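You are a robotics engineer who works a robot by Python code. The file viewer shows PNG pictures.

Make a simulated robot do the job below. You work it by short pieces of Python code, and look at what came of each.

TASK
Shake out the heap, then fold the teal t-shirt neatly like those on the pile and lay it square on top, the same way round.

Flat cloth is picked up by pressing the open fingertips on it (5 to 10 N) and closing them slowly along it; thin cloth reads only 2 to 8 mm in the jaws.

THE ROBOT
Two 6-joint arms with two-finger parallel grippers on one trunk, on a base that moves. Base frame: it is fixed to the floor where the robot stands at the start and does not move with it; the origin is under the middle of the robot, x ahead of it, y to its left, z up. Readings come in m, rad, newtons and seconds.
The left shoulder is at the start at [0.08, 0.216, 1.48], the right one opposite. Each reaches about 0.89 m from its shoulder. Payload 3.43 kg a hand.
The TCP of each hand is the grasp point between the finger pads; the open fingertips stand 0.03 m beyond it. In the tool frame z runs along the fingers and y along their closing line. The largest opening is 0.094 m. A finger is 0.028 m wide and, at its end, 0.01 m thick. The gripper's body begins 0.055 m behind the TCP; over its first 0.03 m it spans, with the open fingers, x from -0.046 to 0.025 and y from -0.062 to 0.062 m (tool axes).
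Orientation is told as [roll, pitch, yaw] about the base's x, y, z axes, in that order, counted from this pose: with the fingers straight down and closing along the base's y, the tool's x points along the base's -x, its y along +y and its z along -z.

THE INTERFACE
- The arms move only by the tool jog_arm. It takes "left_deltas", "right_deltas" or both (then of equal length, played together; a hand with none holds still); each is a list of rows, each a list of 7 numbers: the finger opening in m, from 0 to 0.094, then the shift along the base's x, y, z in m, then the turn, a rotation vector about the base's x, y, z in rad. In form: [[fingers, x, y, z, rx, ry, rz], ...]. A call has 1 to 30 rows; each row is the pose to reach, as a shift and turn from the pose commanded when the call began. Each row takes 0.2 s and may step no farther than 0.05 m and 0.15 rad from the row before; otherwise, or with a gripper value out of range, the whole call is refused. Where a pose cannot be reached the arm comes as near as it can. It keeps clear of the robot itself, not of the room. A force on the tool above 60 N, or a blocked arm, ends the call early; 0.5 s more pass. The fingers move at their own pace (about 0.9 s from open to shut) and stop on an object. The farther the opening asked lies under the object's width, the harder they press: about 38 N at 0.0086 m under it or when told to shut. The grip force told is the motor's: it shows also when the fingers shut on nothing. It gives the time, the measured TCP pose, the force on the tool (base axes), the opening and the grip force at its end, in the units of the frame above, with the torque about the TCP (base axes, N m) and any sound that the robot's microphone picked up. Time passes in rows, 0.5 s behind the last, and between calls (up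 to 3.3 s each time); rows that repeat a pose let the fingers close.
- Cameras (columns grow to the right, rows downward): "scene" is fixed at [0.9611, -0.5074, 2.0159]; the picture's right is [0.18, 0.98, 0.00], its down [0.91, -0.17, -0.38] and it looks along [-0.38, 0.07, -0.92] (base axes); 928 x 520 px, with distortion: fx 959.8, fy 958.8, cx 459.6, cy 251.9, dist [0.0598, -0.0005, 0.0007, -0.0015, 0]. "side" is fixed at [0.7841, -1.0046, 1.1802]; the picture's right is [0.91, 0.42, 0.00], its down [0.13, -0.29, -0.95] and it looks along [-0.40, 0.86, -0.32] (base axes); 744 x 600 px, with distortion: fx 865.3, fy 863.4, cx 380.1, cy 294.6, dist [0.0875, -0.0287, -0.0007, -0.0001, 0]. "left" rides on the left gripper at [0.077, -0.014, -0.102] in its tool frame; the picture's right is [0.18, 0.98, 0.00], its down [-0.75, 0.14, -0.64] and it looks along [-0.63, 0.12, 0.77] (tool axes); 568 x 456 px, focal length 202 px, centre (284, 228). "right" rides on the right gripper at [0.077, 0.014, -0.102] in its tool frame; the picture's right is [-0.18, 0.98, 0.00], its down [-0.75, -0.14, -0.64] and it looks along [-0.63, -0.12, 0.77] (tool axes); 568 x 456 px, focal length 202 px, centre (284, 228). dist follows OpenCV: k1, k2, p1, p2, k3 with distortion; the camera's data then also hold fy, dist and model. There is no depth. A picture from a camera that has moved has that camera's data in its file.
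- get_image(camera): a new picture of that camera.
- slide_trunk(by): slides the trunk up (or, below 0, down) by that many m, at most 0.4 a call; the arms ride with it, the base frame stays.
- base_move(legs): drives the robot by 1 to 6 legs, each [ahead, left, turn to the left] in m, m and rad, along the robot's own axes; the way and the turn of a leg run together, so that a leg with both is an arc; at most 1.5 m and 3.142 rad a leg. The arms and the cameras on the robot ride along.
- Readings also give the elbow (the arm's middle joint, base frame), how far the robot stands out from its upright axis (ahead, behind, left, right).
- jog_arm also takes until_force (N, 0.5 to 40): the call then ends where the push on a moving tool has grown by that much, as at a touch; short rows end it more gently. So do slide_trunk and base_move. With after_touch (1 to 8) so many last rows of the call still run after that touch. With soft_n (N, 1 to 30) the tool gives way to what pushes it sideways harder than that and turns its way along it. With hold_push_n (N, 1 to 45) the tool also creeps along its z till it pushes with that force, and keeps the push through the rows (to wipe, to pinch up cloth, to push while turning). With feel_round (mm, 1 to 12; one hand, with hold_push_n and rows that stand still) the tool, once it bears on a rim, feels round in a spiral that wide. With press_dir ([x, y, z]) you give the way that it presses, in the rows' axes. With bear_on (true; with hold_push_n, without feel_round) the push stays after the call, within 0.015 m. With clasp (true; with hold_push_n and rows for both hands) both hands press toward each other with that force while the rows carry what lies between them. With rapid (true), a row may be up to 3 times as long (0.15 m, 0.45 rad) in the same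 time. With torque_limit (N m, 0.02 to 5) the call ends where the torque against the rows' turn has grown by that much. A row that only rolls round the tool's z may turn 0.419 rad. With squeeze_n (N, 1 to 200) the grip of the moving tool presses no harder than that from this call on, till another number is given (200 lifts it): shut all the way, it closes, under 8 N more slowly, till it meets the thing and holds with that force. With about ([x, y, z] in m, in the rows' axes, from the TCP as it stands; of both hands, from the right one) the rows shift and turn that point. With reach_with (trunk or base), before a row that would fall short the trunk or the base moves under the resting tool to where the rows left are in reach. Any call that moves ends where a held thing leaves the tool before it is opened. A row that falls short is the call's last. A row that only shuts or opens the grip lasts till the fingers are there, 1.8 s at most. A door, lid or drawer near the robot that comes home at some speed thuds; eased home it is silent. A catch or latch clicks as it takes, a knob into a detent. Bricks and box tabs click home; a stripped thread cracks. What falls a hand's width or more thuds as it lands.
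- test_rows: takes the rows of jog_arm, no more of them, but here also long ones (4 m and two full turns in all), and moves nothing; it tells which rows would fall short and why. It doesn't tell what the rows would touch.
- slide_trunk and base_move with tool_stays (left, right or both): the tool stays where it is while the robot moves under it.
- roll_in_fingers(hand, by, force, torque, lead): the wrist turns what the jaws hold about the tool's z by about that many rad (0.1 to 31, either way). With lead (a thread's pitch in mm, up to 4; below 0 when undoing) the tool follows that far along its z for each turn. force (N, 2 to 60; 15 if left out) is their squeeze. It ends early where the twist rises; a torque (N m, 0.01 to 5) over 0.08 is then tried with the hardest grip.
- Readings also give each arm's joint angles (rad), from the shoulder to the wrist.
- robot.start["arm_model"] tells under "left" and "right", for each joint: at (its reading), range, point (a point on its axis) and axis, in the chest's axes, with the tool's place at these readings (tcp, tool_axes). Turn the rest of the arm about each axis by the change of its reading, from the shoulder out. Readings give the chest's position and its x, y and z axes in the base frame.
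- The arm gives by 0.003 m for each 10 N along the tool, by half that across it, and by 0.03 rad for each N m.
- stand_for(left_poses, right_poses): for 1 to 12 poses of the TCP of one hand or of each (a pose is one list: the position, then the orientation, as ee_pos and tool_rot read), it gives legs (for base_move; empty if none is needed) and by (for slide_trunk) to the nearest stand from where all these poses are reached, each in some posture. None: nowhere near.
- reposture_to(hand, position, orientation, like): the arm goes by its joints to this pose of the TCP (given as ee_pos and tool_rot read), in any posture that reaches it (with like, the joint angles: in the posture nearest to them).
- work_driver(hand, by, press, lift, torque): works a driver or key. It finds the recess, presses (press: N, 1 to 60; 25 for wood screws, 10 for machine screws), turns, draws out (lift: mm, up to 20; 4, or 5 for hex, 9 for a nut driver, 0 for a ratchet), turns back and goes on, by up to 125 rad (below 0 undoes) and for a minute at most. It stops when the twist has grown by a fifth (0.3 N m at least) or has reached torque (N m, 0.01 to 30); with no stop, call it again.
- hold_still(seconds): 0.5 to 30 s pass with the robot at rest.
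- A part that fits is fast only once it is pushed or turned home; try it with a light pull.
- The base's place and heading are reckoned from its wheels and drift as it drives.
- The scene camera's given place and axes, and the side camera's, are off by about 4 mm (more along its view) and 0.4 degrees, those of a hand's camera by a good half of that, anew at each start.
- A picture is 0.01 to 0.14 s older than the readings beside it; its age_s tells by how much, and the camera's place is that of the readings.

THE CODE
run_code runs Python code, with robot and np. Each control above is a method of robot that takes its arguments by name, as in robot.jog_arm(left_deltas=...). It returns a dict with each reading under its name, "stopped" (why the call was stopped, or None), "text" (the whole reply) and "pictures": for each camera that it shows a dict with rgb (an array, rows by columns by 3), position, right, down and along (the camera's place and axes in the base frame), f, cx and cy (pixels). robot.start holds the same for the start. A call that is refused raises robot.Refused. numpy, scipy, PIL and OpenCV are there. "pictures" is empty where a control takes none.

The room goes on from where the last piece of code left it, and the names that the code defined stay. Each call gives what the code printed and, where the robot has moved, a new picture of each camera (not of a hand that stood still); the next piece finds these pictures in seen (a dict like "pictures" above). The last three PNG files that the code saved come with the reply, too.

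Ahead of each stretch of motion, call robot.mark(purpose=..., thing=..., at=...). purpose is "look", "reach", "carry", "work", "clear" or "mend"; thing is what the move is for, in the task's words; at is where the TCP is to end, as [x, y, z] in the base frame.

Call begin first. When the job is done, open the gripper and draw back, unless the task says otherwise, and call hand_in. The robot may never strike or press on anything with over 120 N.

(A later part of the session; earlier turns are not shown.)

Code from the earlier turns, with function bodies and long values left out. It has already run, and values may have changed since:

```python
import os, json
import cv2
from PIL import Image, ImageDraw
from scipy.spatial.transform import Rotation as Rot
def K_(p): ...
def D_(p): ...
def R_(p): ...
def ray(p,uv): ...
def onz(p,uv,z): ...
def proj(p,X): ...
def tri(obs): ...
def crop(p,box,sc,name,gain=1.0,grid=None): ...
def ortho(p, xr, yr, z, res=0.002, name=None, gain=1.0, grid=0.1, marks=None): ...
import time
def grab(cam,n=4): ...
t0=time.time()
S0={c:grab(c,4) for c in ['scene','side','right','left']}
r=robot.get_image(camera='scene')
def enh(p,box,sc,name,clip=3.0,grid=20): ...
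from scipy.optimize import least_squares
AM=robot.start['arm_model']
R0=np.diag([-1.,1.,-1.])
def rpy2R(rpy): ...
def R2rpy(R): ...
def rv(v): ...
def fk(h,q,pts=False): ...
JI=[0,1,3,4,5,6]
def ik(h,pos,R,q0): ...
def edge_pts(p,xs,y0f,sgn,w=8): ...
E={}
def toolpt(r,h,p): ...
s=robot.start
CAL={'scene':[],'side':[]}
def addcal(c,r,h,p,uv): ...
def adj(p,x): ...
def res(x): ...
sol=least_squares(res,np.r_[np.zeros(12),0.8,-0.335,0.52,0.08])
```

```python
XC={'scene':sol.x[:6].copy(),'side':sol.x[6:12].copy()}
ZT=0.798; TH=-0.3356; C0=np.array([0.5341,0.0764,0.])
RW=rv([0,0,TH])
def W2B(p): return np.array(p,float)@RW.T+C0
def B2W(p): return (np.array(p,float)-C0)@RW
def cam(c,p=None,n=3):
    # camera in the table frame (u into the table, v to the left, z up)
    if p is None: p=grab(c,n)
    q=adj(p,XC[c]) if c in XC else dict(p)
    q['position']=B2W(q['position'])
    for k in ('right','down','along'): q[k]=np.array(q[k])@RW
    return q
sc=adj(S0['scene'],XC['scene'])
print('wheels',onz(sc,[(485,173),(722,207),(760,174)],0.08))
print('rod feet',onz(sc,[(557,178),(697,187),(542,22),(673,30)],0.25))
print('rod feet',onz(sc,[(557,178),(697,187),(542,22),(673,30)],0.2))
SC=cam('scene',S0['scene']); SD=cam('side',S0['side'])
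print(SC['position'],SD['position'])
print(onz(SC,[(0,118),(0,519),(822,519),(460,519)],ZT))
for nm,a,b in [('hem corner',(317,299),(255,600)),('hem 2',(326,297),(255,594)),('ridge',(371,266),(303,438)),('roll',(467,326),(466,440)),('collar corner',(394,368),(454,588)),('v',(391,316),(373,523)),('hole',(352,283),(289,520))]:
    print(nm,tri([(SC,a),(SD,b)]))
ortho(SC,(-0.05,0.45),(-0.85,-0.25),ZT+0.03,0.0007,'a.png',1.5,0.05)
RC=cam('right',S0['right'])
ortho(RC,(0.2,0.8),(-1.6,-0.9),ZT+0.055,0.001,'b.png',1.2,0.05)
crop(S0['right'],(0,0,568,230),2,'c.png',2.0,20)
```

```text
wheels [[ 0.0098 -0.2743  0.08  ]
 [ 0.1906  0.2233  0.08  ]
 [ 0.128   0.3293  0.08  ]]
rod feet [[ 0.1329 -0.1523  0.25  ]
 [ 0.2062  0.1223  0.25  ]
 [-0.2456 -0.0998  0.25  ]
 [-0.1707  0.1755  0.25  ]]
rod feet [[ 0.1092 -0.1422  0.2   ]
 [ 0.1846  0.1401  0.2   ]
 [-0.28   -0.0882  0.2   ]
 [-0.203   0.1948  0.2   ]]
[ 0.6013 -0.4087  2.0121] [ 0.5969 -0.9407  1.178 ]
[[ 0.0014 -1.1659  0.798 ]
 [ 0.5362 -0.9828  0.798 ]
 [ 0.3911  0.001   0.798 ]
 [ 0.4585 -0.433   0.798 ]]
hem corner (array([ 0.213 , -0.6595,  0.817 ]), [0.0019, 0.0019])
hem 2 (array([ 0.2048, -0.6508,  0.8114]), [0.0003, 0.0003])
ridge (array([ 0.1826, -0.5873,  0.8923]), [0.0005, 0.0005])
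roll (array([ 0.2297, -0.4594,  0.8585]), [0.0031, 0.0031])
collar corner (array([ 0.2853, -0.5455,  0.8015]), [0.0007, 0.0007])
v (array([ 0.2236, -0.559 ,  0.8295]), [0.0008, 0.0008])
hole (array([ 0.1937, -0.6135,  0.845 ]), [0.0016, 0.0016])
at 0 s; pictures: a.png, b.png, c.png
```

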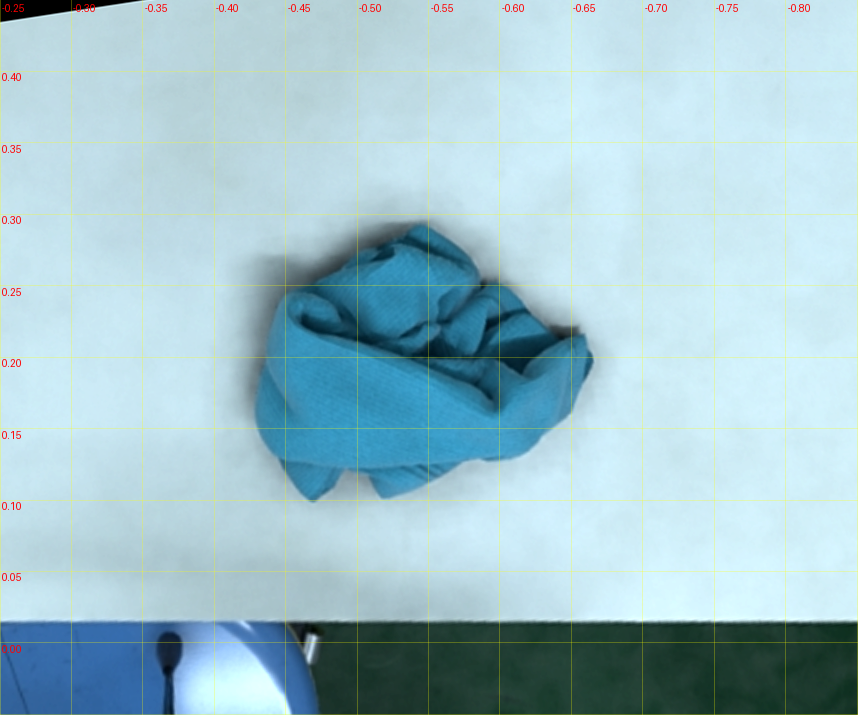

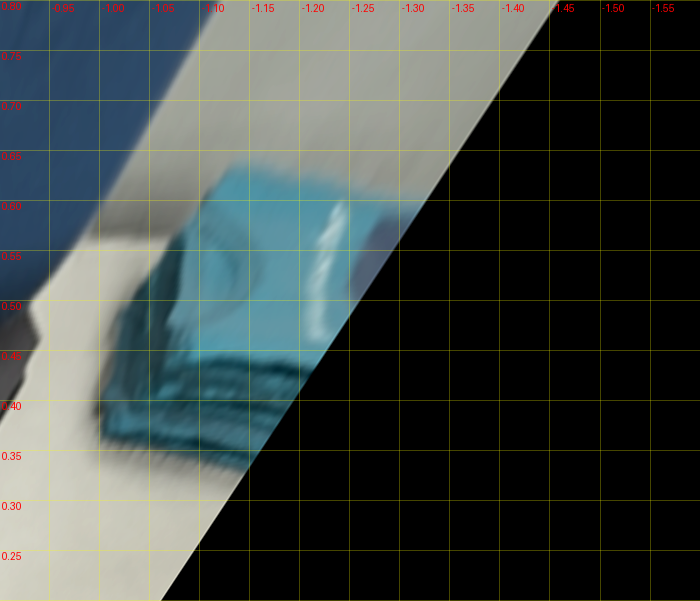

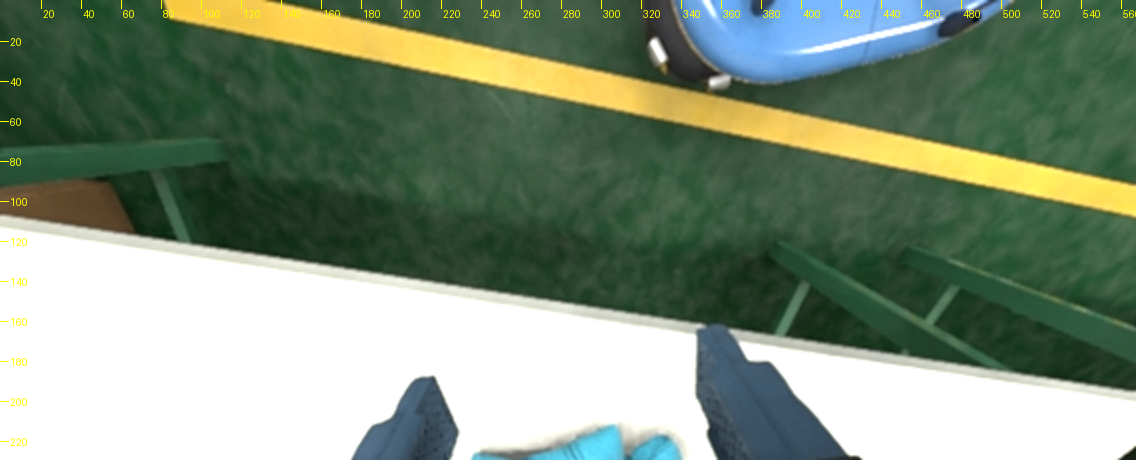

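```python
from scipy.interpolate import PchipInterpolator
from scipy.spatial.transform import Slerp
ST=dict(robot.start); CMD={}
def upd(r,keep=False):
    global ST
    ST={**ST,**{k:v for k,v in r.items() if k!='pictures'}}
    if not keep:
        for h in ('left','right'):
            o=CMD[h][2] if h in CMD else 0.094
            CMD[h]=(B2W(ST[h+'_ee_pos']),RW.T@rpy2R(ST[h+'_tool_rot']),o)
def meas(h): return B2W(ST[h+'_ee_pos']),RW.T@rpy2R(ST[h+'_tool_rot'])
def show():
    print('t',ST['t'],'stopped',ST['stopped'],'base',B2W(np.r_[ST['robot x, y, heading'][:2],0])[:2],round(ST['robot x, y, heading'][2]-TH,4),'chest z',ST['chest position'][2])
    for h in ('left','right'):
        p,R=meas(h); print(' ',h,p,'z',R[:,2].round(2),'y',R[:,1].round(2),'err',(p-CMD[h][0]).round(4),round(Rot.from_matrix(R@CMD[h][1].T).magnitude(),3),'open',ST[h+'_opening'],'grip',ST[h+'_grip_force'],'F',(np.array(ST[h+'_contact_force'])@RW).round(1),'q',ST[h+'_joint angles'])
    extra=[l for l in ST['text'].split('\n') if not l.startswith(('t:','left_','right_','trunk travel','robot x','stands out','chest '))]
    if extra: print('  >>',extra)
upd(robot.start)
def leg_to(u,v,dth=0.0):
    x,y,th=ST['robot x, y, heading']; tgt=W2B([u,v,0])[:2]; a=TH+dth-th
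    d=np.array([[np.cos(th),np.sin(th)],[-np.sin(th),np.cos(th)]])@(tgt-[x,y])
    V=np.eye(2) if abs(a)<1e-6 else np.array([[np.sin(a),-(1-np.cos(a))],[1-np.cos(a),np.sin(a)]])/a
    return [float(t) for t in np.r_[np.linalg.solve(V,d),a]]
print('table leg',onz(RC,(111,75),0.0))
L=leg_to(-0.30,-0.55); print(L)
robot.mark(purpose='reach',thing='heap (teal t-shirt)',at=[float(t) for t in W2B([0.0,-1.01,1.012])])
r=robot.base_move(legs=[L]); upd(r); show(); print(r['text'])
```

```text
table leg [ 0.0477 -1.3435  0.    ]
[0.125638594508663, -0.32804270486475695, -0.3376]
t 2.9 stopped None base [-0.2963 -0.5497] 0.0146 chest z 1.48
  left [ 0.2348 -0.5589  1.0461] z [-0.  0. -1.] y [-0.01  1.    0.  ] err [0. 0. 0.] 0.0 open 0.0939 grip 0.1 F [ 1.3 -0.1 -1.6] q [-0.471, 0.468, 0.0, 1.466, 0.0, -1.936, 0.473]
  right [ 0.0095 -1.0101  1.0112] z [-0. -0. -1.] y [-0.01  1.    0.  ] err [0. 0. 0.] 0.0 open 0.0939 grip 0.1 F [ 1.  -1.3  0.1] q [0.841, -0.023, 0.0, 2.028, -0.002, -2.005, -0.841]
t: 2.9
left_ee_pos: [0.5717, -0.5286, 1.0461]
left_tool_rot: [0.002, 0.002, -0.325]
left_contact_force: [1.2, -0.5, -1.6]
left_wrist_torque: [0.13, -0.12, 0.11]
left_opening: 0.0939
left_grip_force: 0.1
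left_joint angles: [-0.471, 0.468, 0.0, 1.466, 0.0, -1.936, 0.473]
left_elbow: [0.355, -0.305, 1.173]
right_ee_pos: [0.2104, -0.8805, 1.0112]
right_tool_rot: [0.0, 0.002, -0.326]
right_contact_force: [0.5, -1.6, 0.1]
right_wrist_torque: [0.32, 0.1, 0.04]
right_opening: 0.0939
right_grip_force: 0.1
right_joint angles: [0.841, -0.023, 0.0, 2.028, -0.002, -2.005, -0.841]
right_elbow: [0.091, -0.6, 1.117]
trunk travel left (down, up): [-0.812, 0.028]
robot x, y, heading: [0.0733, -0.3451, -0.321]
stands out: [0.58, 0.41, 0.38, 0.53]
chest position: [0.0732, -0.3455, 1.48]
chest axes: [[0.9473, -0.3204, -0.0007], [0.3204, 0.9473, 0.0014], [0.0002, -0.0015, 1.0]]
at 3 s; pictures: scene, right, left, side
```

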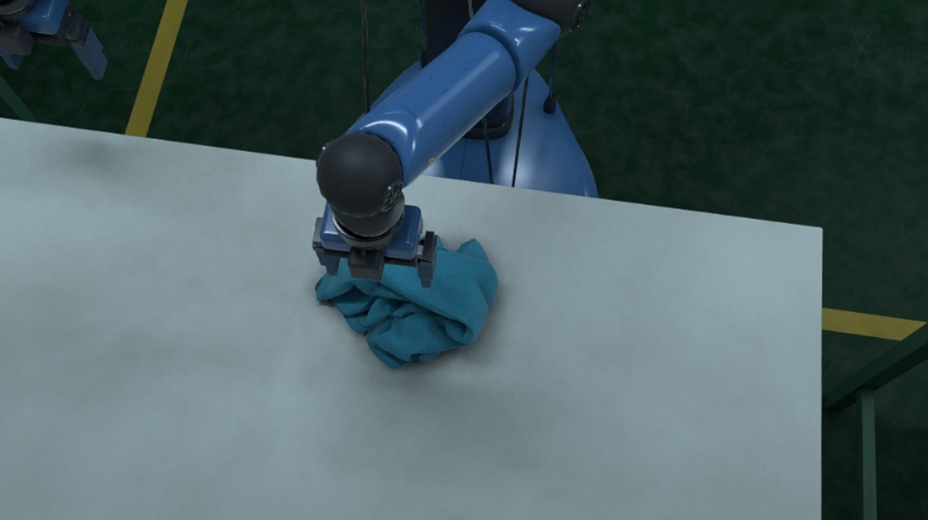

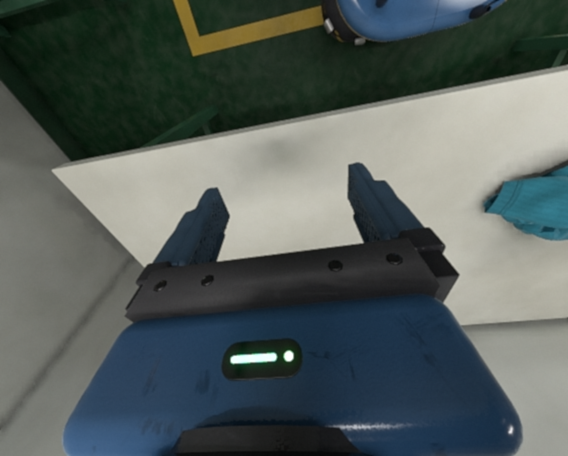

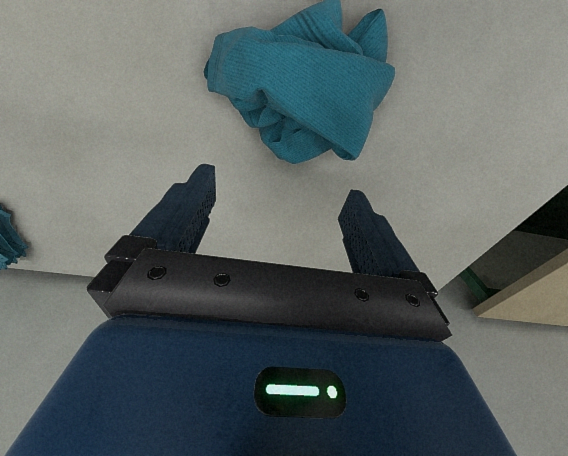

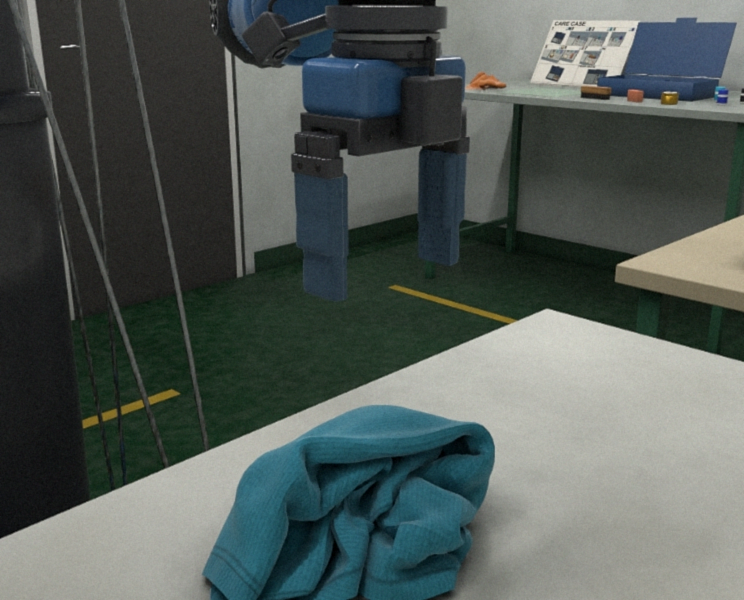

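```python
S1={c:cam(c,n=4) for c in ['scene','side','right','left']}; ST1=dict(ST)
enh(S1['left'],(190,0,410,175),5,'a.png',2.5)
enh(S1['right'],(460,140,568,260),7,'b.png',2.5)
def overlay(p,pts,box,sc,name,gain=1.5):
    crop(p,box,sc,name,gain,20); I=Image.open(name); d=ImageDraw.Draw(I)
    for X in pts:
        u,v=proj(p,X); c=(u-box[0]+.5)*sc; r=(v-box[1]+.5)*sc; d.ellipse([c-2,r-2,c+2,r+2],fill=(255,0,0))
    I.save(name)
def tips(h):
    p,R=meas(h); o=ST[h+'_opening']/2
    return [p+R@np.array([x,s*(o+t),.03]) for x in (-.014,.014) for s in (-1,1) for t in (0,.01)]
overlay(S1['side'],tips('left'),(280,220,480,320),4,'c1.png'); overlay(S1['scene'],tips('left'),(300,220,460,300),5,'c2.png',2)
Image.fromarray(np.vstack([np.array(Image.open('c1.png')),np.array(Image.open('c2.png'))])).save('c.png'); os.remove('c1.png'); os.remove('c2.png')
print(onz(S1['right'],[(52,170),(300,120),(567,70),(140,264),(470,324),(567,318)],ZT))
print(onz(S1['left'],[(0,269),(95,277),(440,293),(567,186)],ZT))
```

```text
[[ 0.0034 -1.3954  0.798 ]
 [ 0.0016 -0.9861  0.798 ]
 [ 0.0044 -0.6548  0.798 ]
 [ 0.2418 -1.401   0.798 ]
 [ 0.7211 -0.497   0.798 ]
 [ 0.7319 -0.2021  0.798 ]]
[[ 0.7348 -1.243   0.798 ]
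 [ 0.7248 -1.0055  0.798 ]
 [ 0.6105  0.0112  0.798 ]
 [ 0.2359  0.0011  0.798 ]]
at 3 s; pictures: a.png, b.png, c.png
```

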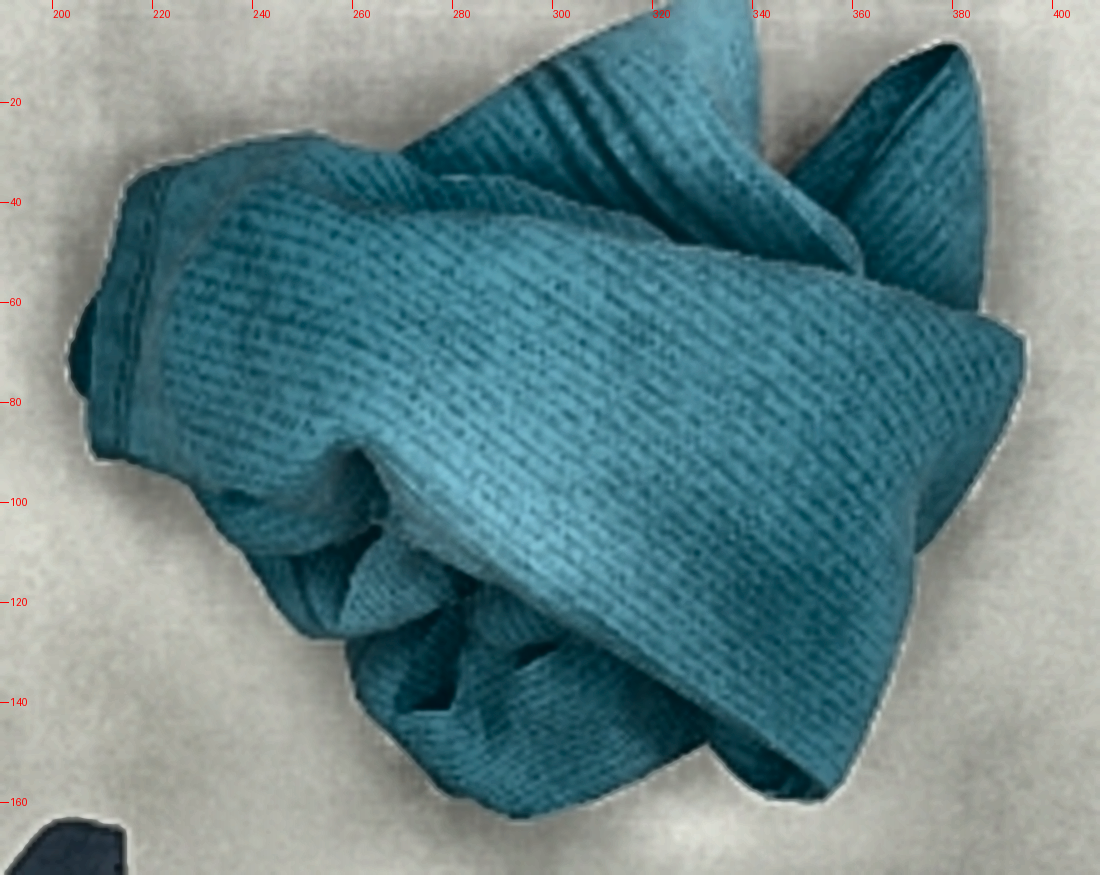

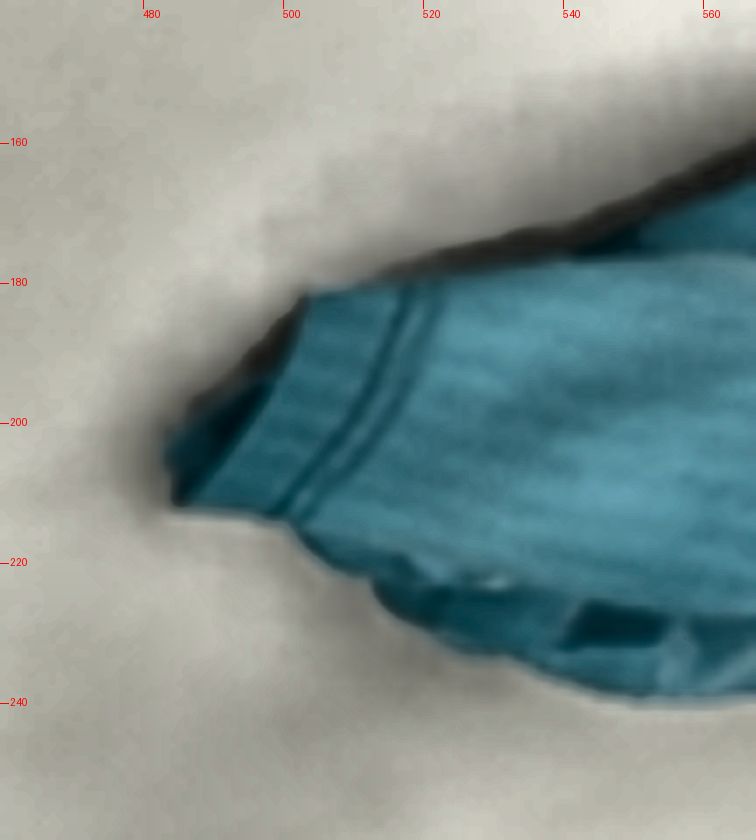

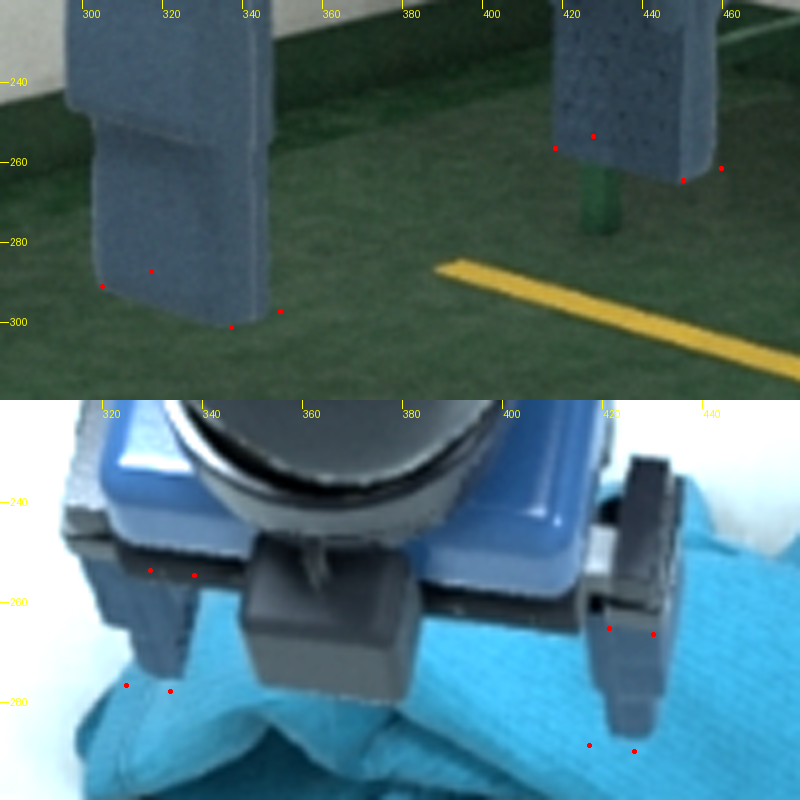

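```python
SC=cam('scene',S0['scene']); SD=cam('side',S0['side'])
print('A',tri([(SC,(317,299)),(S1['left'],(208,90)),(S1['right'],(484,211))]))
print('A stitch',tri([(SC,(325,297)),(S1['left'],(214.5,91)),(S1['right'],(501,213))]))
print('B',tri([(SD,(203,573)),(S1['left'],(215,37)),(S1['right'],(503,182))]))
print('D',tri([(SC,(315,287)),(S1['left'],(203,70)),(S1['right'],(483,203))]))
print('low hem',tri([(SC,(345,315)),(SD,(311,591)),(S1['left'],(239,110))]))
def T(yaw=0,tilt=0,spin=0):
    # degrees; tilt>0 points the fingers ahead (along yaw); spin turns the closing line about the fingers
    return rv([0,0,np.radians(yaw)])@rv([0,-np.radians(tilt),0])@R0@rv([0,0,-np.radians(spin)])
def path(way,v=0.04,w=0.13,ease=True,n=None,start=None):
    # way: {hand:[(pos,R,opening),...]} equal counts; returns {hand:[(pos,R,opening)] per row}
    H=list(way); K={h:[(start or CMD)[h]]+[(np.array(p,float),R,o) for p,R,o in way[h]] for h in H}
    m=len(K[H[0]]); c=[0]
    for i in range(1,m):
        c.append(c[-1]+max(1e-3,*[max(np.linalg.norm(K[h][i][0]-K[h][i-1][0])/v,Rot.from_matrix(K[h][i][1]@K[h][i-1][1].T).magnitude()/w) for h in H]))
    c=np.array(c); N=n or max(1,int(np.ceil(c[-1]+(1.5 if ease else 0))))
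    while True:
        wt=np.ones(N)
        if ease and N>=4: wt[0]=.55; wt[-1]=.4; wt[-2]=.8
        s=np.clip(np.cumsum(wt)/wt.sum()*c[-1],0,c[-1]); out={}; ok=True
        for h in H:
            P=np.array([k[0] for k in K[h]]); P=PchipInterpolator(c,P)(s) if m>2 else P[0]+np.outer(s/c[-1],P[1]-P[0])
            Rs=Slerp(c,Rot.from_matrix([k[1] for k in K[h]]))(s).as_matrix(); O=np.interp(s,c,[k[2] for k in K[h]])
            out[h]=list(zip(P,Rs,O))
            if np.max(np.linalg.norm(np.diff(np.vstack([K[h][0][0],P]),axis=0),axis=1))>max(0.049,v*1.1 if v>0.05 else 0): ok=False
            RR=[K[h][0][1]]+list(Rs)
            if max(Rot.from_matrix(RR[i+1]@RR[i].T).magnitude() for i in range(N))>max(0.148,w*1.1 if w>0.15 else 0): ok=False
        if ok: return out
        N+=1
def torows(h,seq):
    p0,Rc,_=CMD[h]
    return [[float(np.clip(o,0,0.094))]+[float(t) for t in RW@(p-p0)]+[float(t) for t in RW@Rot.from_matrix(R@Rc.T).as_rotvec()] for p,R,o in seq]
def chest():
    return B2W(ST['chest position']), RW.T@np.array(ST['chest axes']).T
def check(seqs,dz=0,verbose=True,q0=None,ch=None):
    cp,cR=ch or chest(); cp=cp+[0,0,dz]; res={}
    for h,seq in seqs.items():
        q=np.array((q0 or {}).get(h,ST[h+'_joint angles'])); Q=[]; Er=[]; El=[]
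        for p,R,o in seq:
            q,e=ik(h,cR.T@(np.array(p)-cp),cR.T@R,q); Q.append(q); Er.append(e); El.append(cp+cR@fk(h,q,True)[2][3])
        Q=np.array(Q); res[h]=Q
        if verbose: print(h,'n',len(seq),'max err %.4f at %d'%(max(Er),int(np.argmax(Er))),'qmin',Q.min(0).round(2),'qmax',Q.max(0).round(2),'max dq',np.abs(np.diff(np.vstack([Q[:1],Q]),axis=0)).max().round(2),'elbow zmin %.2f'%np.min(np.array(El)[:,2]),'last',Q[-1].round(2))
    return res
def test(seqs):
    N=len(next(iter(seqs.values()))); idx=np.unique(np.linspace(0,N-1,min(N,30)).round().astype(int))
    r=robot.test_rows(**{h+'_deltas':torows(h,[s[i] for i in idx]) for h,s in seqs.items()}); print(r['text'])
def run(seqs,quiet=False,**kw):
    N=len(next(iter(seqs.values()))); k=int(np.ceil(N/30)); b=np.linspace(0,N,k+1).round().astype(int)
    for i in range(k):
        r=robot.jog_arm(**{h+'_deltas':torows(h,s[b[i]:b[i+1]]) for h,s in seqs.items()},**kw)
        upd(r,keep=True)
        for h,s in seqs.items():
            p,R,o=s[b[i+1]-1]; pm,Rm=meas(h)
            if r['stopped'] or 'hold_push_n' in kw: CMD[h]=(pm,Rm,o)
            else: CMD[h]=(np.array(p,float),R,o)
        if r['stopped']: break
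    if not quiet: show()
    return r
def mark(purpose,thing,at): robot.mark(purpose=purpose,thing=thing,at=[float(t) for t in W2B(at)])
def handcam(h,p,R):
    sg=-1 if h=='left' else 1
    c=S1[h]; ps,Rs=B2W(ST1[h+'_ee_pos']),RW.T@rpy2R(ST1[h+'_tool_rot']); q=dict(c); M=R@Rs.T
    q['position']=np.array(p)+M@(c['position']-ps)
    for k in ('right','down','along'): q[k]=M@c[k]
    return q
pr=np.array([0.385,-1.13,1.09]); Rr=T(-30,32)
print(proj(handcam('right',pr,Rr),[(0.44,-1.08,0.86),(0.62,-1.11,.86),(0.58,-1.35,.86),(0.40,-1.32,.86),(0.44,-1.08,0.8)]))
sq=path({'right':[(pr,Rr,0.094)],'left':[((0.203,-0.655,0.90),T(0,0,-80),0.045)]})
check(sq); test(sq)
```

```text
A (array([ 0.2099, -0.6677,  0.807 ]), [0.0053, 0.0037, 0.002])
A stitch (array([ 0.2079, -0.6541,  0.8217]), [0.0041, 0.0045, 0.0007])
B (array([ 0.1543, -0.6598,  0.8048]), [0.003, 0.0015, 0.002])
D (array([ 0.1913, -0.6746,  0.8039]), [0.005, 0.0035, 0.0028])
low hem (array([ 0.2266, -0.6235,  0.8107]), [0.0026, 0.0013, 0.0033])
[[331.9578  13.7993]
 [361.1292 126.3885]
 [254.0536 174.0738]
 [183.3696 121.9303]
 [322.8483 -17.8986]]
right n 13 max err 0.0000 at 5 qmin [ 0.56  0.01  0.    1.01  0.01 -1.99 -0.79] qmax [ 0.82  0.75  0.    2.    0.08 -1.2  -0.03] max dq 0.13 elbow zmin 1.12 last [ 0.56  0.75  0.    1.01  0.02 -1.2  -0.03]
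left n 13 max err 0.0000 at 10 qmin [-0.66  0.46  0.    0.86 -0.   -1.91 -0.74] qmax [-0.48  0.56  0.    1.45  0.   -1.41  0.42] max dq 0.1 elbow zmin 1.17 last [-0.66  0.56  0.    0.86  0.   -1.41 -0.74]
every row is in reach
at 3 s; pictures: scene, side
```

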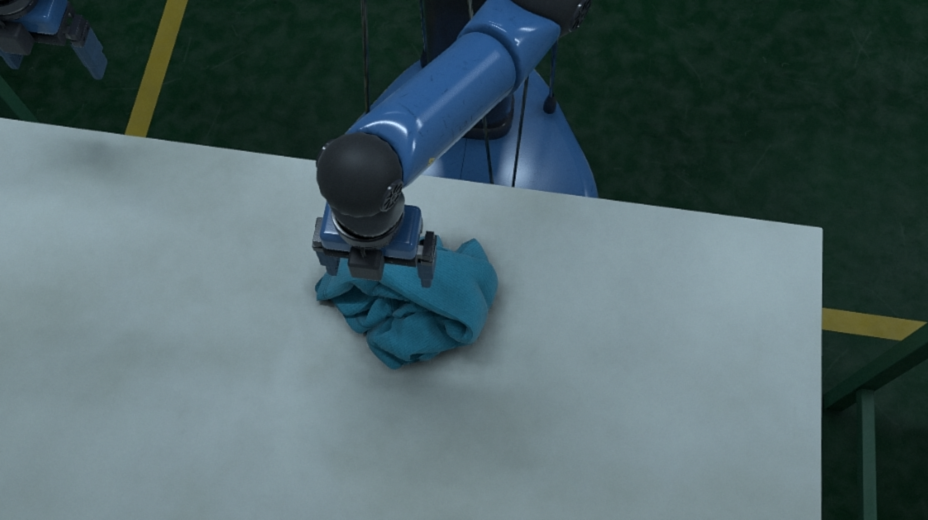

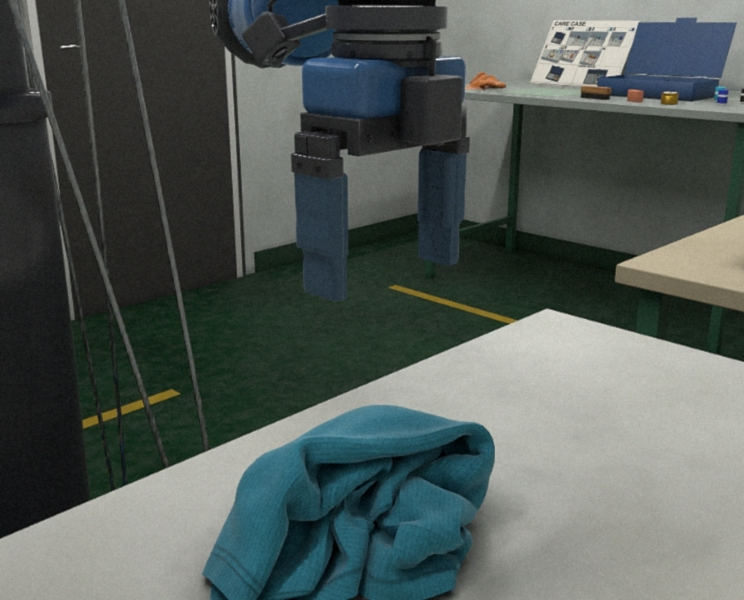

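```python
pr=np.array([0.345,-1.115,1.05]); Rr=T(-30,20)
print(proj(handcam('right',pr,Rr),[(0.44,-1.08,0.86),(0.62,-1.11,.86),(0.58,-1.35,.86),(0.40,-1.32,.86),(0.44,-1.08,0.8)]))
sq=path({'right':[(pr,Rr,0.094)],'left':[((0.205,-0.657,0.905),T(-90,0),0.05)]})
check(sq); test(sq)
mark('reach','hem corner of the teal t-shirt',(0.205,-0.657,0.905))
r=run(sq)
```

```text
[[340.6941 116.4351]
 [367.1078 190.9469]
 [267.8218 227.6894]
 [211.2836 187.0625]
 [332.3462  92.975 ]]
right n 14 max err 0.0000 at 7 qmin [ 0.57  0.01  0.    0.97  0.01 -1.99 -0.8 ] qmax [ 0.82  0.74  0.    2.    0.05 -1.36 -0.04] max dq 0.12 elbow zmin 1.12 last [ 0.57  0.74  0.    0.97  0.01 -1.36 -0.04]
left n 14 max err 0.0000 at 11 qmin [-0.66  0.46  0.    0.86 -0.   -1.92 -0.92] qmax [-0.48  0.56  0.    1.45  0.   -1.42  0.41] max dq 0.11 elbow zmin 1.17 last [-0.66  0.56  0.    0.86  0.   -1.42 -0.92]
every row is in reach
t 6.1 stopped None base [-0.2964 -0.5495] 0.0146 chest z 1.48
  left [ 0.2046 -0.6559  0.905 ] z [-0. -0. -1.] y [ 1.  0. -0.] err [-0.0004  0.0011  0.    ] 0.004 open 0.0517 grip 0.1 F [ 2.7 -1.3  0.5] q [-0.661, 0.564, 0.0, 0.859, 0.002, -1.424, -0.916]
  right [ 0.3448 -1.1134  1.0507] z [ 0.3  -0.17 -0.94] y [ 0.5   0.87 -0.  ] err [-0.0002  0.0016  0.0007] 0.006 open 0.0939 grip 0.1 F [-1.3 -2.9  0.2] q [0.574, 0.735, 0.0, 0.977, 0.014, -1.361, -0.045]
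  >> ["left joints allow a turn about the tool's z of: [2.094, -3.84]", "right joints allow a turn about the tool's z of: [2.967, -2.967]"]
at 6 s; pictures: scene, right, left, side
```

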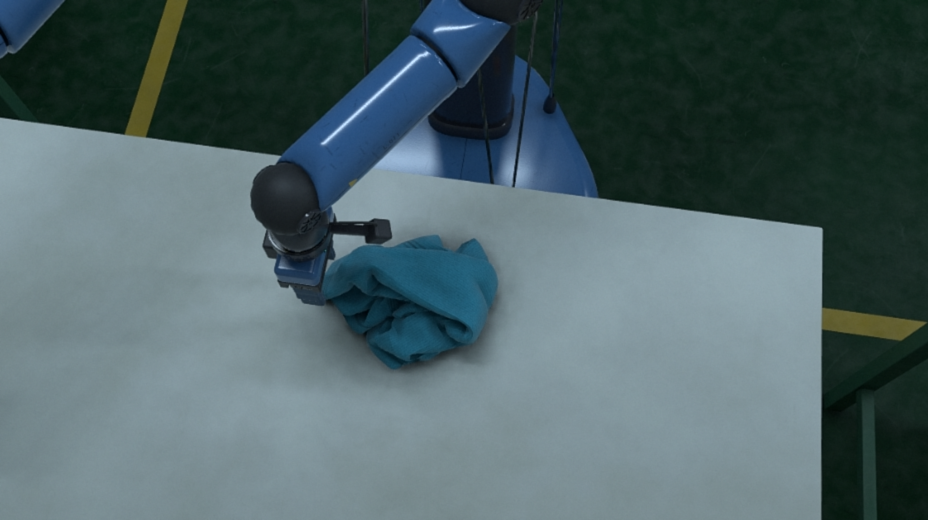

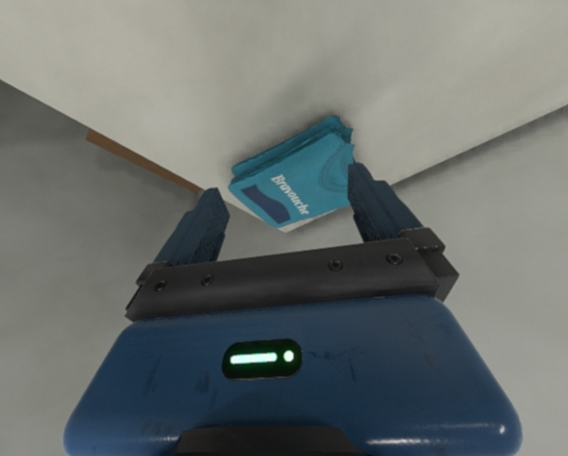

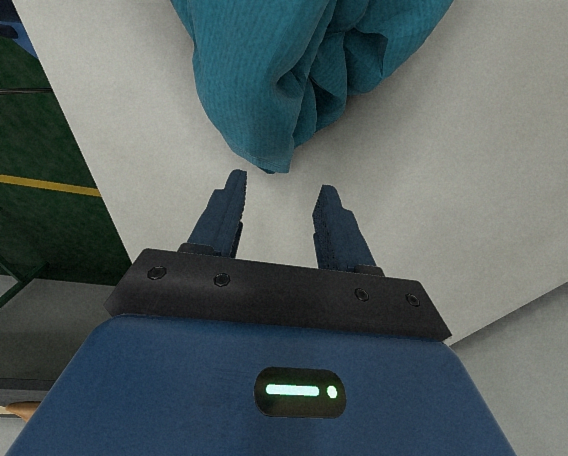

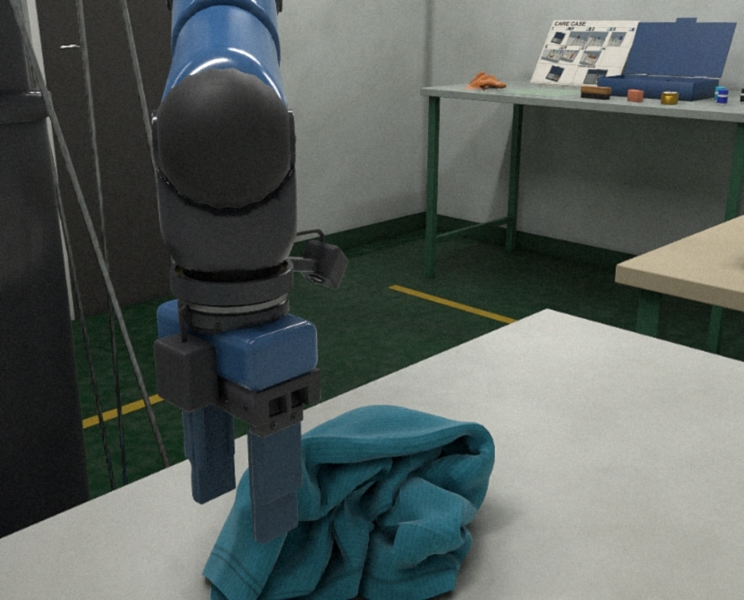

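```python
S2={c:cam(c,n=8 if c=='right' else 3) for c in ['scene','side','right','left']}; ST2=dict(ST)
enh(S2['right'],(215,100,375,245),7,'a.png',2.0,10)
enh(S2['left'],(170,0,470,200),4,'b.png',2.0)
ortho(S2['right'],(0.35,0.75),(-1.45,-1.0),0.85,0.0005,'c.png',1.4,0.05)
```

```text
at 6 s; pictures: a.png, b.png, c.png
```

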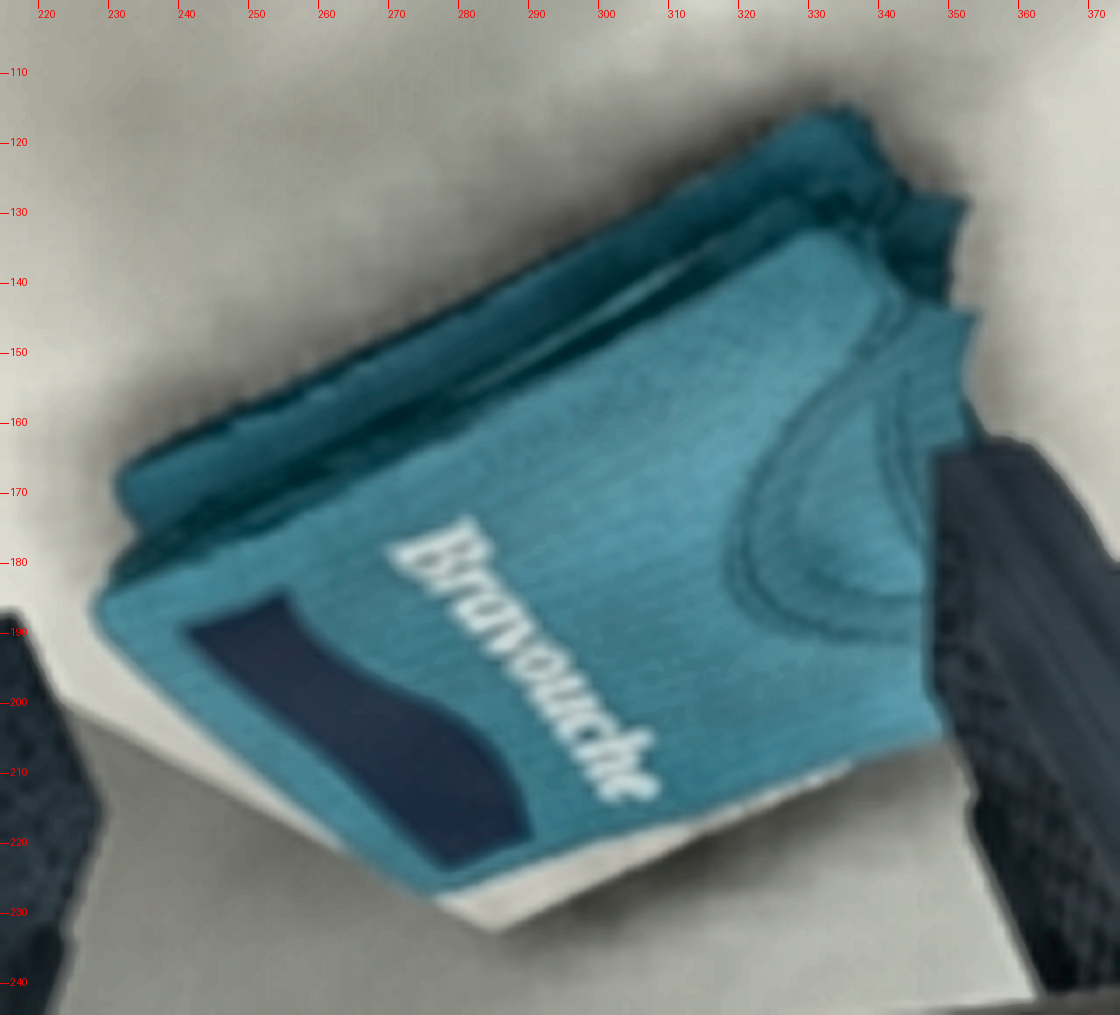

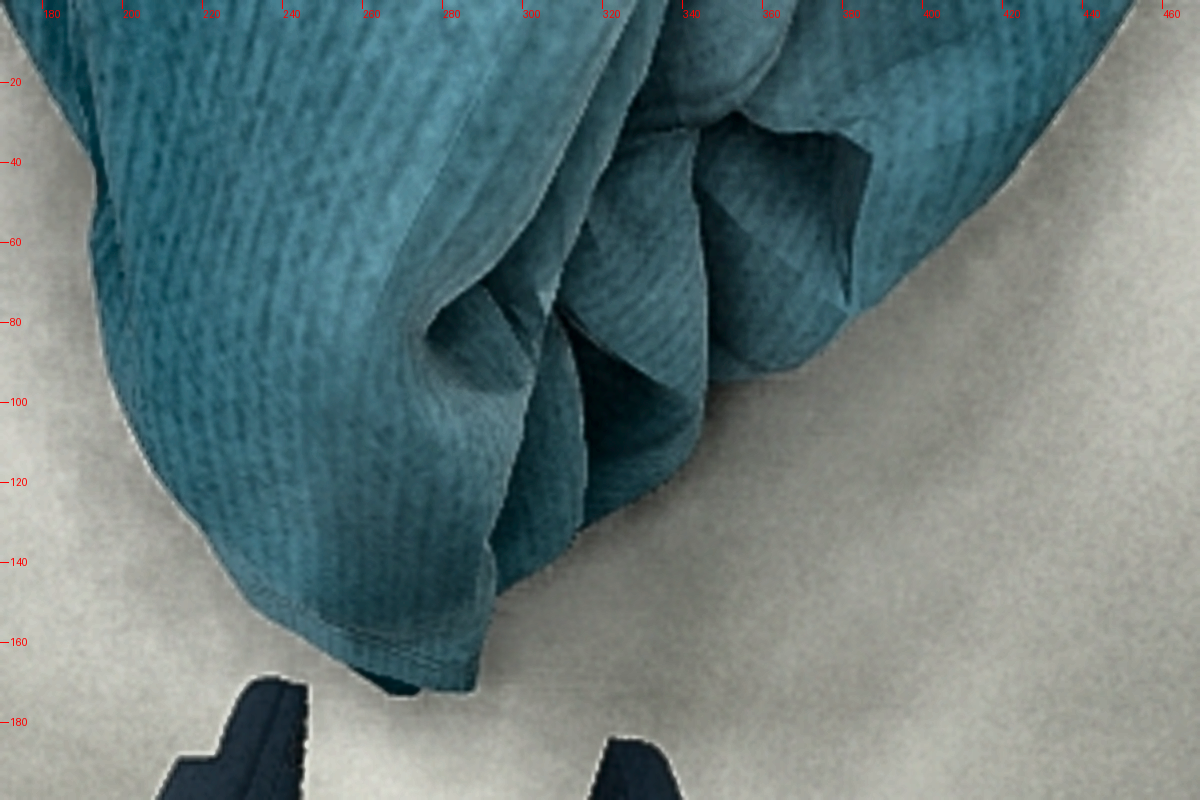

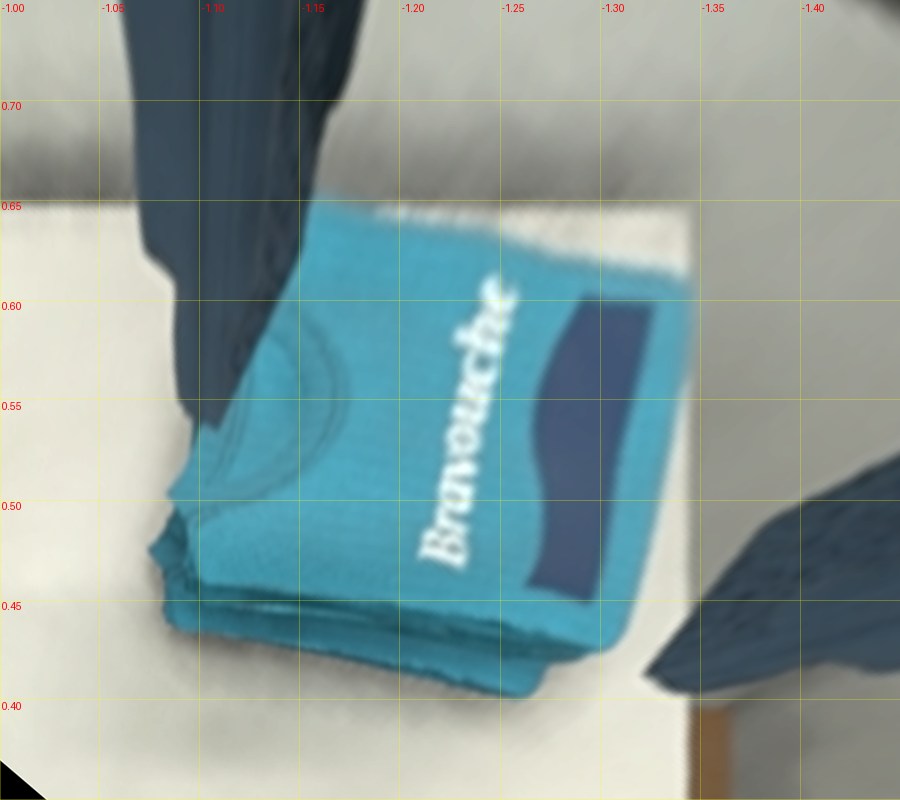

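```python
print('A',tri([(S1['left'],(208,90)),(S1['right'],(484,211)),(S2['left'],(288,172))]))
print('A stitch',tri([(S1['left'],(214.5,91)),(S1['right'],(501,213)),(S2['left'],(289.5,160))]))
print('D',tri([(S1['left'],(203,70)),(S1['right'],(483,203)),(S2['left'],(268,173))]))
RC=cam('right',S0['right'])
print('e',tri([(RC,(31,330)),(S2['right'],(305,212))]))
print('B',tri([(RC,(3,308)),(S2['right'],(277,176))]))
print('collar',tri([(RC,(47,319)),(S2['right'],(319,182))]))
print('corner',tri([(RC,(59,308)),(S2['right'],(332,133))]))
print('blue',tri([(RC,(13,327)),(S2['right'],(290,219))]))
print('table corner',onz(S2['right'],(285,232.5),ZT))
for z in (0.85,0.86,0.87): print(z,onz(S2['right'],[(332,132.5),(227.5,186),(276,228),(350,205),(353,145)],z))
print(onz(S2['right'],[(335,114),(231,167)],ZT+0.004))
```

```text
A (array([ 0.2109, -0.6696,  0.8063]), [0.0019, 0.0003, 0.0017])
A stitch (array([ 0.2081, -0.654 ,  0.8209]), [0.0048, 0.0008, 0.0043])
D (array([ 0.191 , -0.6765,  0.804 ]), [0.0018, 0.0021, 0.0024])
e (array([ 0.6037, -1.2487,  0.8489]), [0.0009, 0.0009])
B (array([ 0.4603, -1.2168,  0.857 ]), [0.0054, 0.0054])
collar (array([ 0.5408, -1.1744,  0.8433]), [0.0041, 0.0041])
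corner (array([ 0.4622, -1.1025,  0.8453]), [0.0025, 0.0025])
blue (array([ 0.6026, -1.2964,  0.8459]), [0.0039, 0.0039])
table corner [ 0.7202 -1.401   0.798 ]
0.85 [[ 0.4604 -1.1     0.85  ]
 [ 0.4254 -1.3047  0.85  ]
 [ 0.6098 -1.3451  0.85  ]
 [ 0.6544 -1.157   0.85  ]
 [ 0.5033 -1.0852  0.85  ]]
0.86 [[ 0.453  -1.0981  0.86  ]
 [ 0.4192 -1.2952  0.86  ]
 [ 0.5968 -1.3341  0.86  ]
 [ 0.6398 -1.153   0.86  ]
 [ 0.4943 -1.0838  0.86  ]]
0.87 [[ 0.4456 -1.0961  0.87  ]
 [ 0.4131 -1.2857  0.87  ]
 [ 0.5839 -1.3231  0.87  ]
 [ 0.6252 -1.149   0.87  ]
 [ 0.4853 -1.0825  0.87  ]]
[[ 0.4697 -1.0896  0.802 ]
 [ 0.4258 -1.2999  0.802 ]]
at 6 s; pictures: none, as the robot has not moved
```

```python
g=np.array([0.203,-0.661,0.828]); Rg=T(-90,0)
mark('reach','hem corner of the teal t-shirt',g)
r=run(path({'left':[(g+[0,0,0.014],Rg,0.05)]},v=0.03),quiet=True)
r=run({'left':[(g+[0,0,dz],Rg,0.05) for dz in (0.010,0.007,0.004,0.002,0.0,-0.002,-0.004)]},until_force=7)
```

```text
t 8.0 stopped None base [-0.2964 -0.5495] 0.0146 chest z 1.4795
  left [ 0.2014 -0.6579  0.8448] z [-0. -0. -1.] y [ 1.  0. -0.] err [-0.0016  0.0031  0.0208] 0.005 open 0.0517 grip 0.0 F [ 1.4 -0.7  0.9] q [-0.668, 0.796, 0.0, 0.206, 0.002, -1.004, -0.909]
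  right [ 0.3446 -1.1133  1.0509] z [ 0.3  -0.17 -0.94] y [ 0.5   0.87 -0.  ] err [-0.0004  0.0017  0.0009] 0.006 open 0.0939 grip 0.0 F [-1.2 -3.6  0.4] q [0.574, 0.733, 0.0, 0.981, 0.014, -1.365, -0.047]
  >> ['left hand out of reach, approached as far as the arm can: row 2 (row 2: the arm is stretched; short by 0.005 m and 0.0 rad)', "left joints allow a turn about the tool's z of: [2.094, -3.84]"]
at 8 s; pictures: scene, left, side
```

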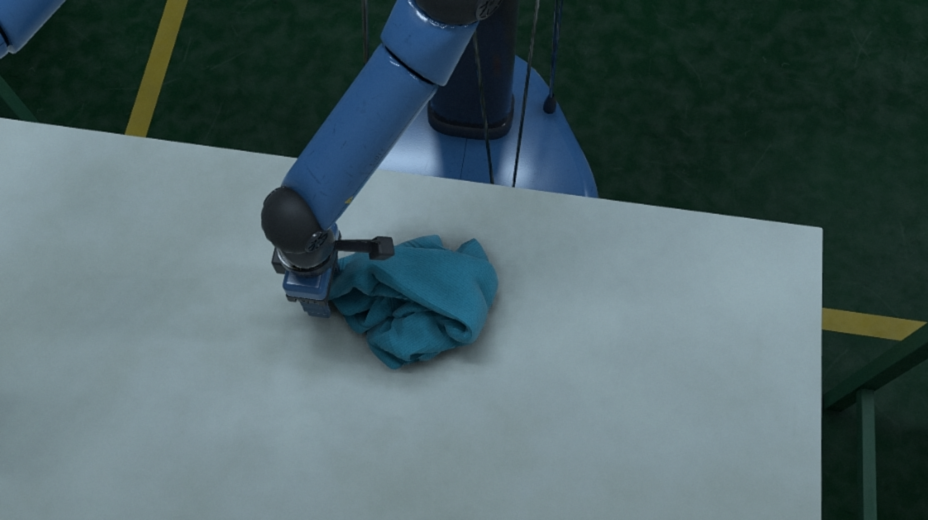

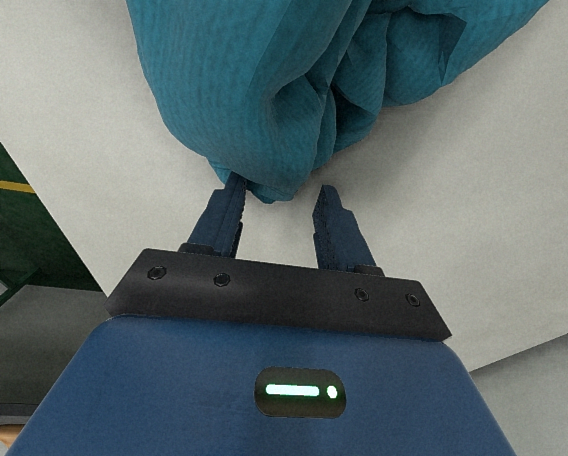

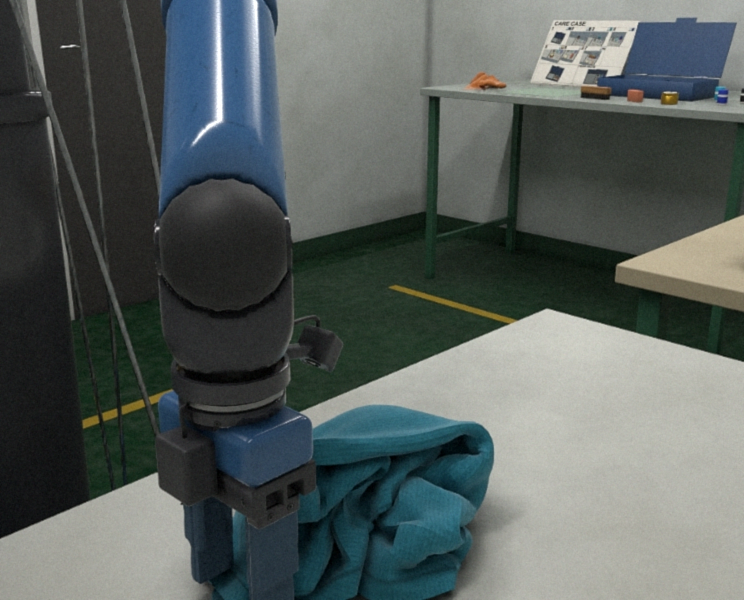

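```python
_run=run
def run(seqs,force=False,**kw):
    if not force:
        cp,cR=chest()
        for h,seq in seqs.items():
            q=np.array(ST[h+'_joint angles'])
            for i,(p,R,o) in enumerate(seq):
                q,e=ik(h,cR.T@(np.array(p)-cp),cR.T@R,q)
                assert e<0.002 and q[3]>0.3,('reach',h,i,e,q)
    return _run(seqs,**kw)
r=robot.slide_trunk(by=-0.07,tool_stays='left'); upd(r); show()
z0=CMD['left'][0][2]
r=run({'left':[(np.r_[g[:2],z],Rg,0.05) for z in np.arange(z0-0.004,0.8225,-0.003)]},until_force=7)
```

```text
t 9.3 stopped None base [-0.2964 -0.5495] 0.0146 chest z 1.4749
  left [ 0.2016 -0.658   0.8442] z [-0. -0. -1.] y [ 1.  0. -0.] err [0. 0. 0.] 0.0 open 0.0517 grip 0.2 F [ 2.3 -0.2  0.5] q [-0.668, 0.867, 0.0, 0.065, 0.003, -0.932, -0.909]
  right [ 0.3443 -1.113   1.0453] z [ 0.3  -0.17 -0.94] y [ 0.5   0.87 -0.  ] err [0. 0. 0.] 0.0 open 0.0939 grip 0.0 F [-1.3 -3.   0.9] q [0.574, 0.731, 0.0, 0.979, 0.014, -1.361, -0.047]
  >> ['left hand out of reach, approached as far as the arm can: row 1']
Traceback (most recent call last):
  File "code15", line 14, in <module>
    r=run({'left':[(np.r_[g[:2],z],Rg,0.05) for z in np.arange(z0-0.004,0.8225,-0.003)]},until_force=7)
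  File "code15", line 10, in run
    assert e<0.002 and q[3]>0.3,('reach',h,i,e,q)
           ^^^^^^^^^^^^^^^^^^^^
AssertionError: ('reach', 'left', 0, 0.0024398513392808706, array([-0.6724,  0.7918,  0.    ,  0.2179,  0.0001, -1.0058, -0.9082]))
at 9 s; pictures: scene, right, side
```

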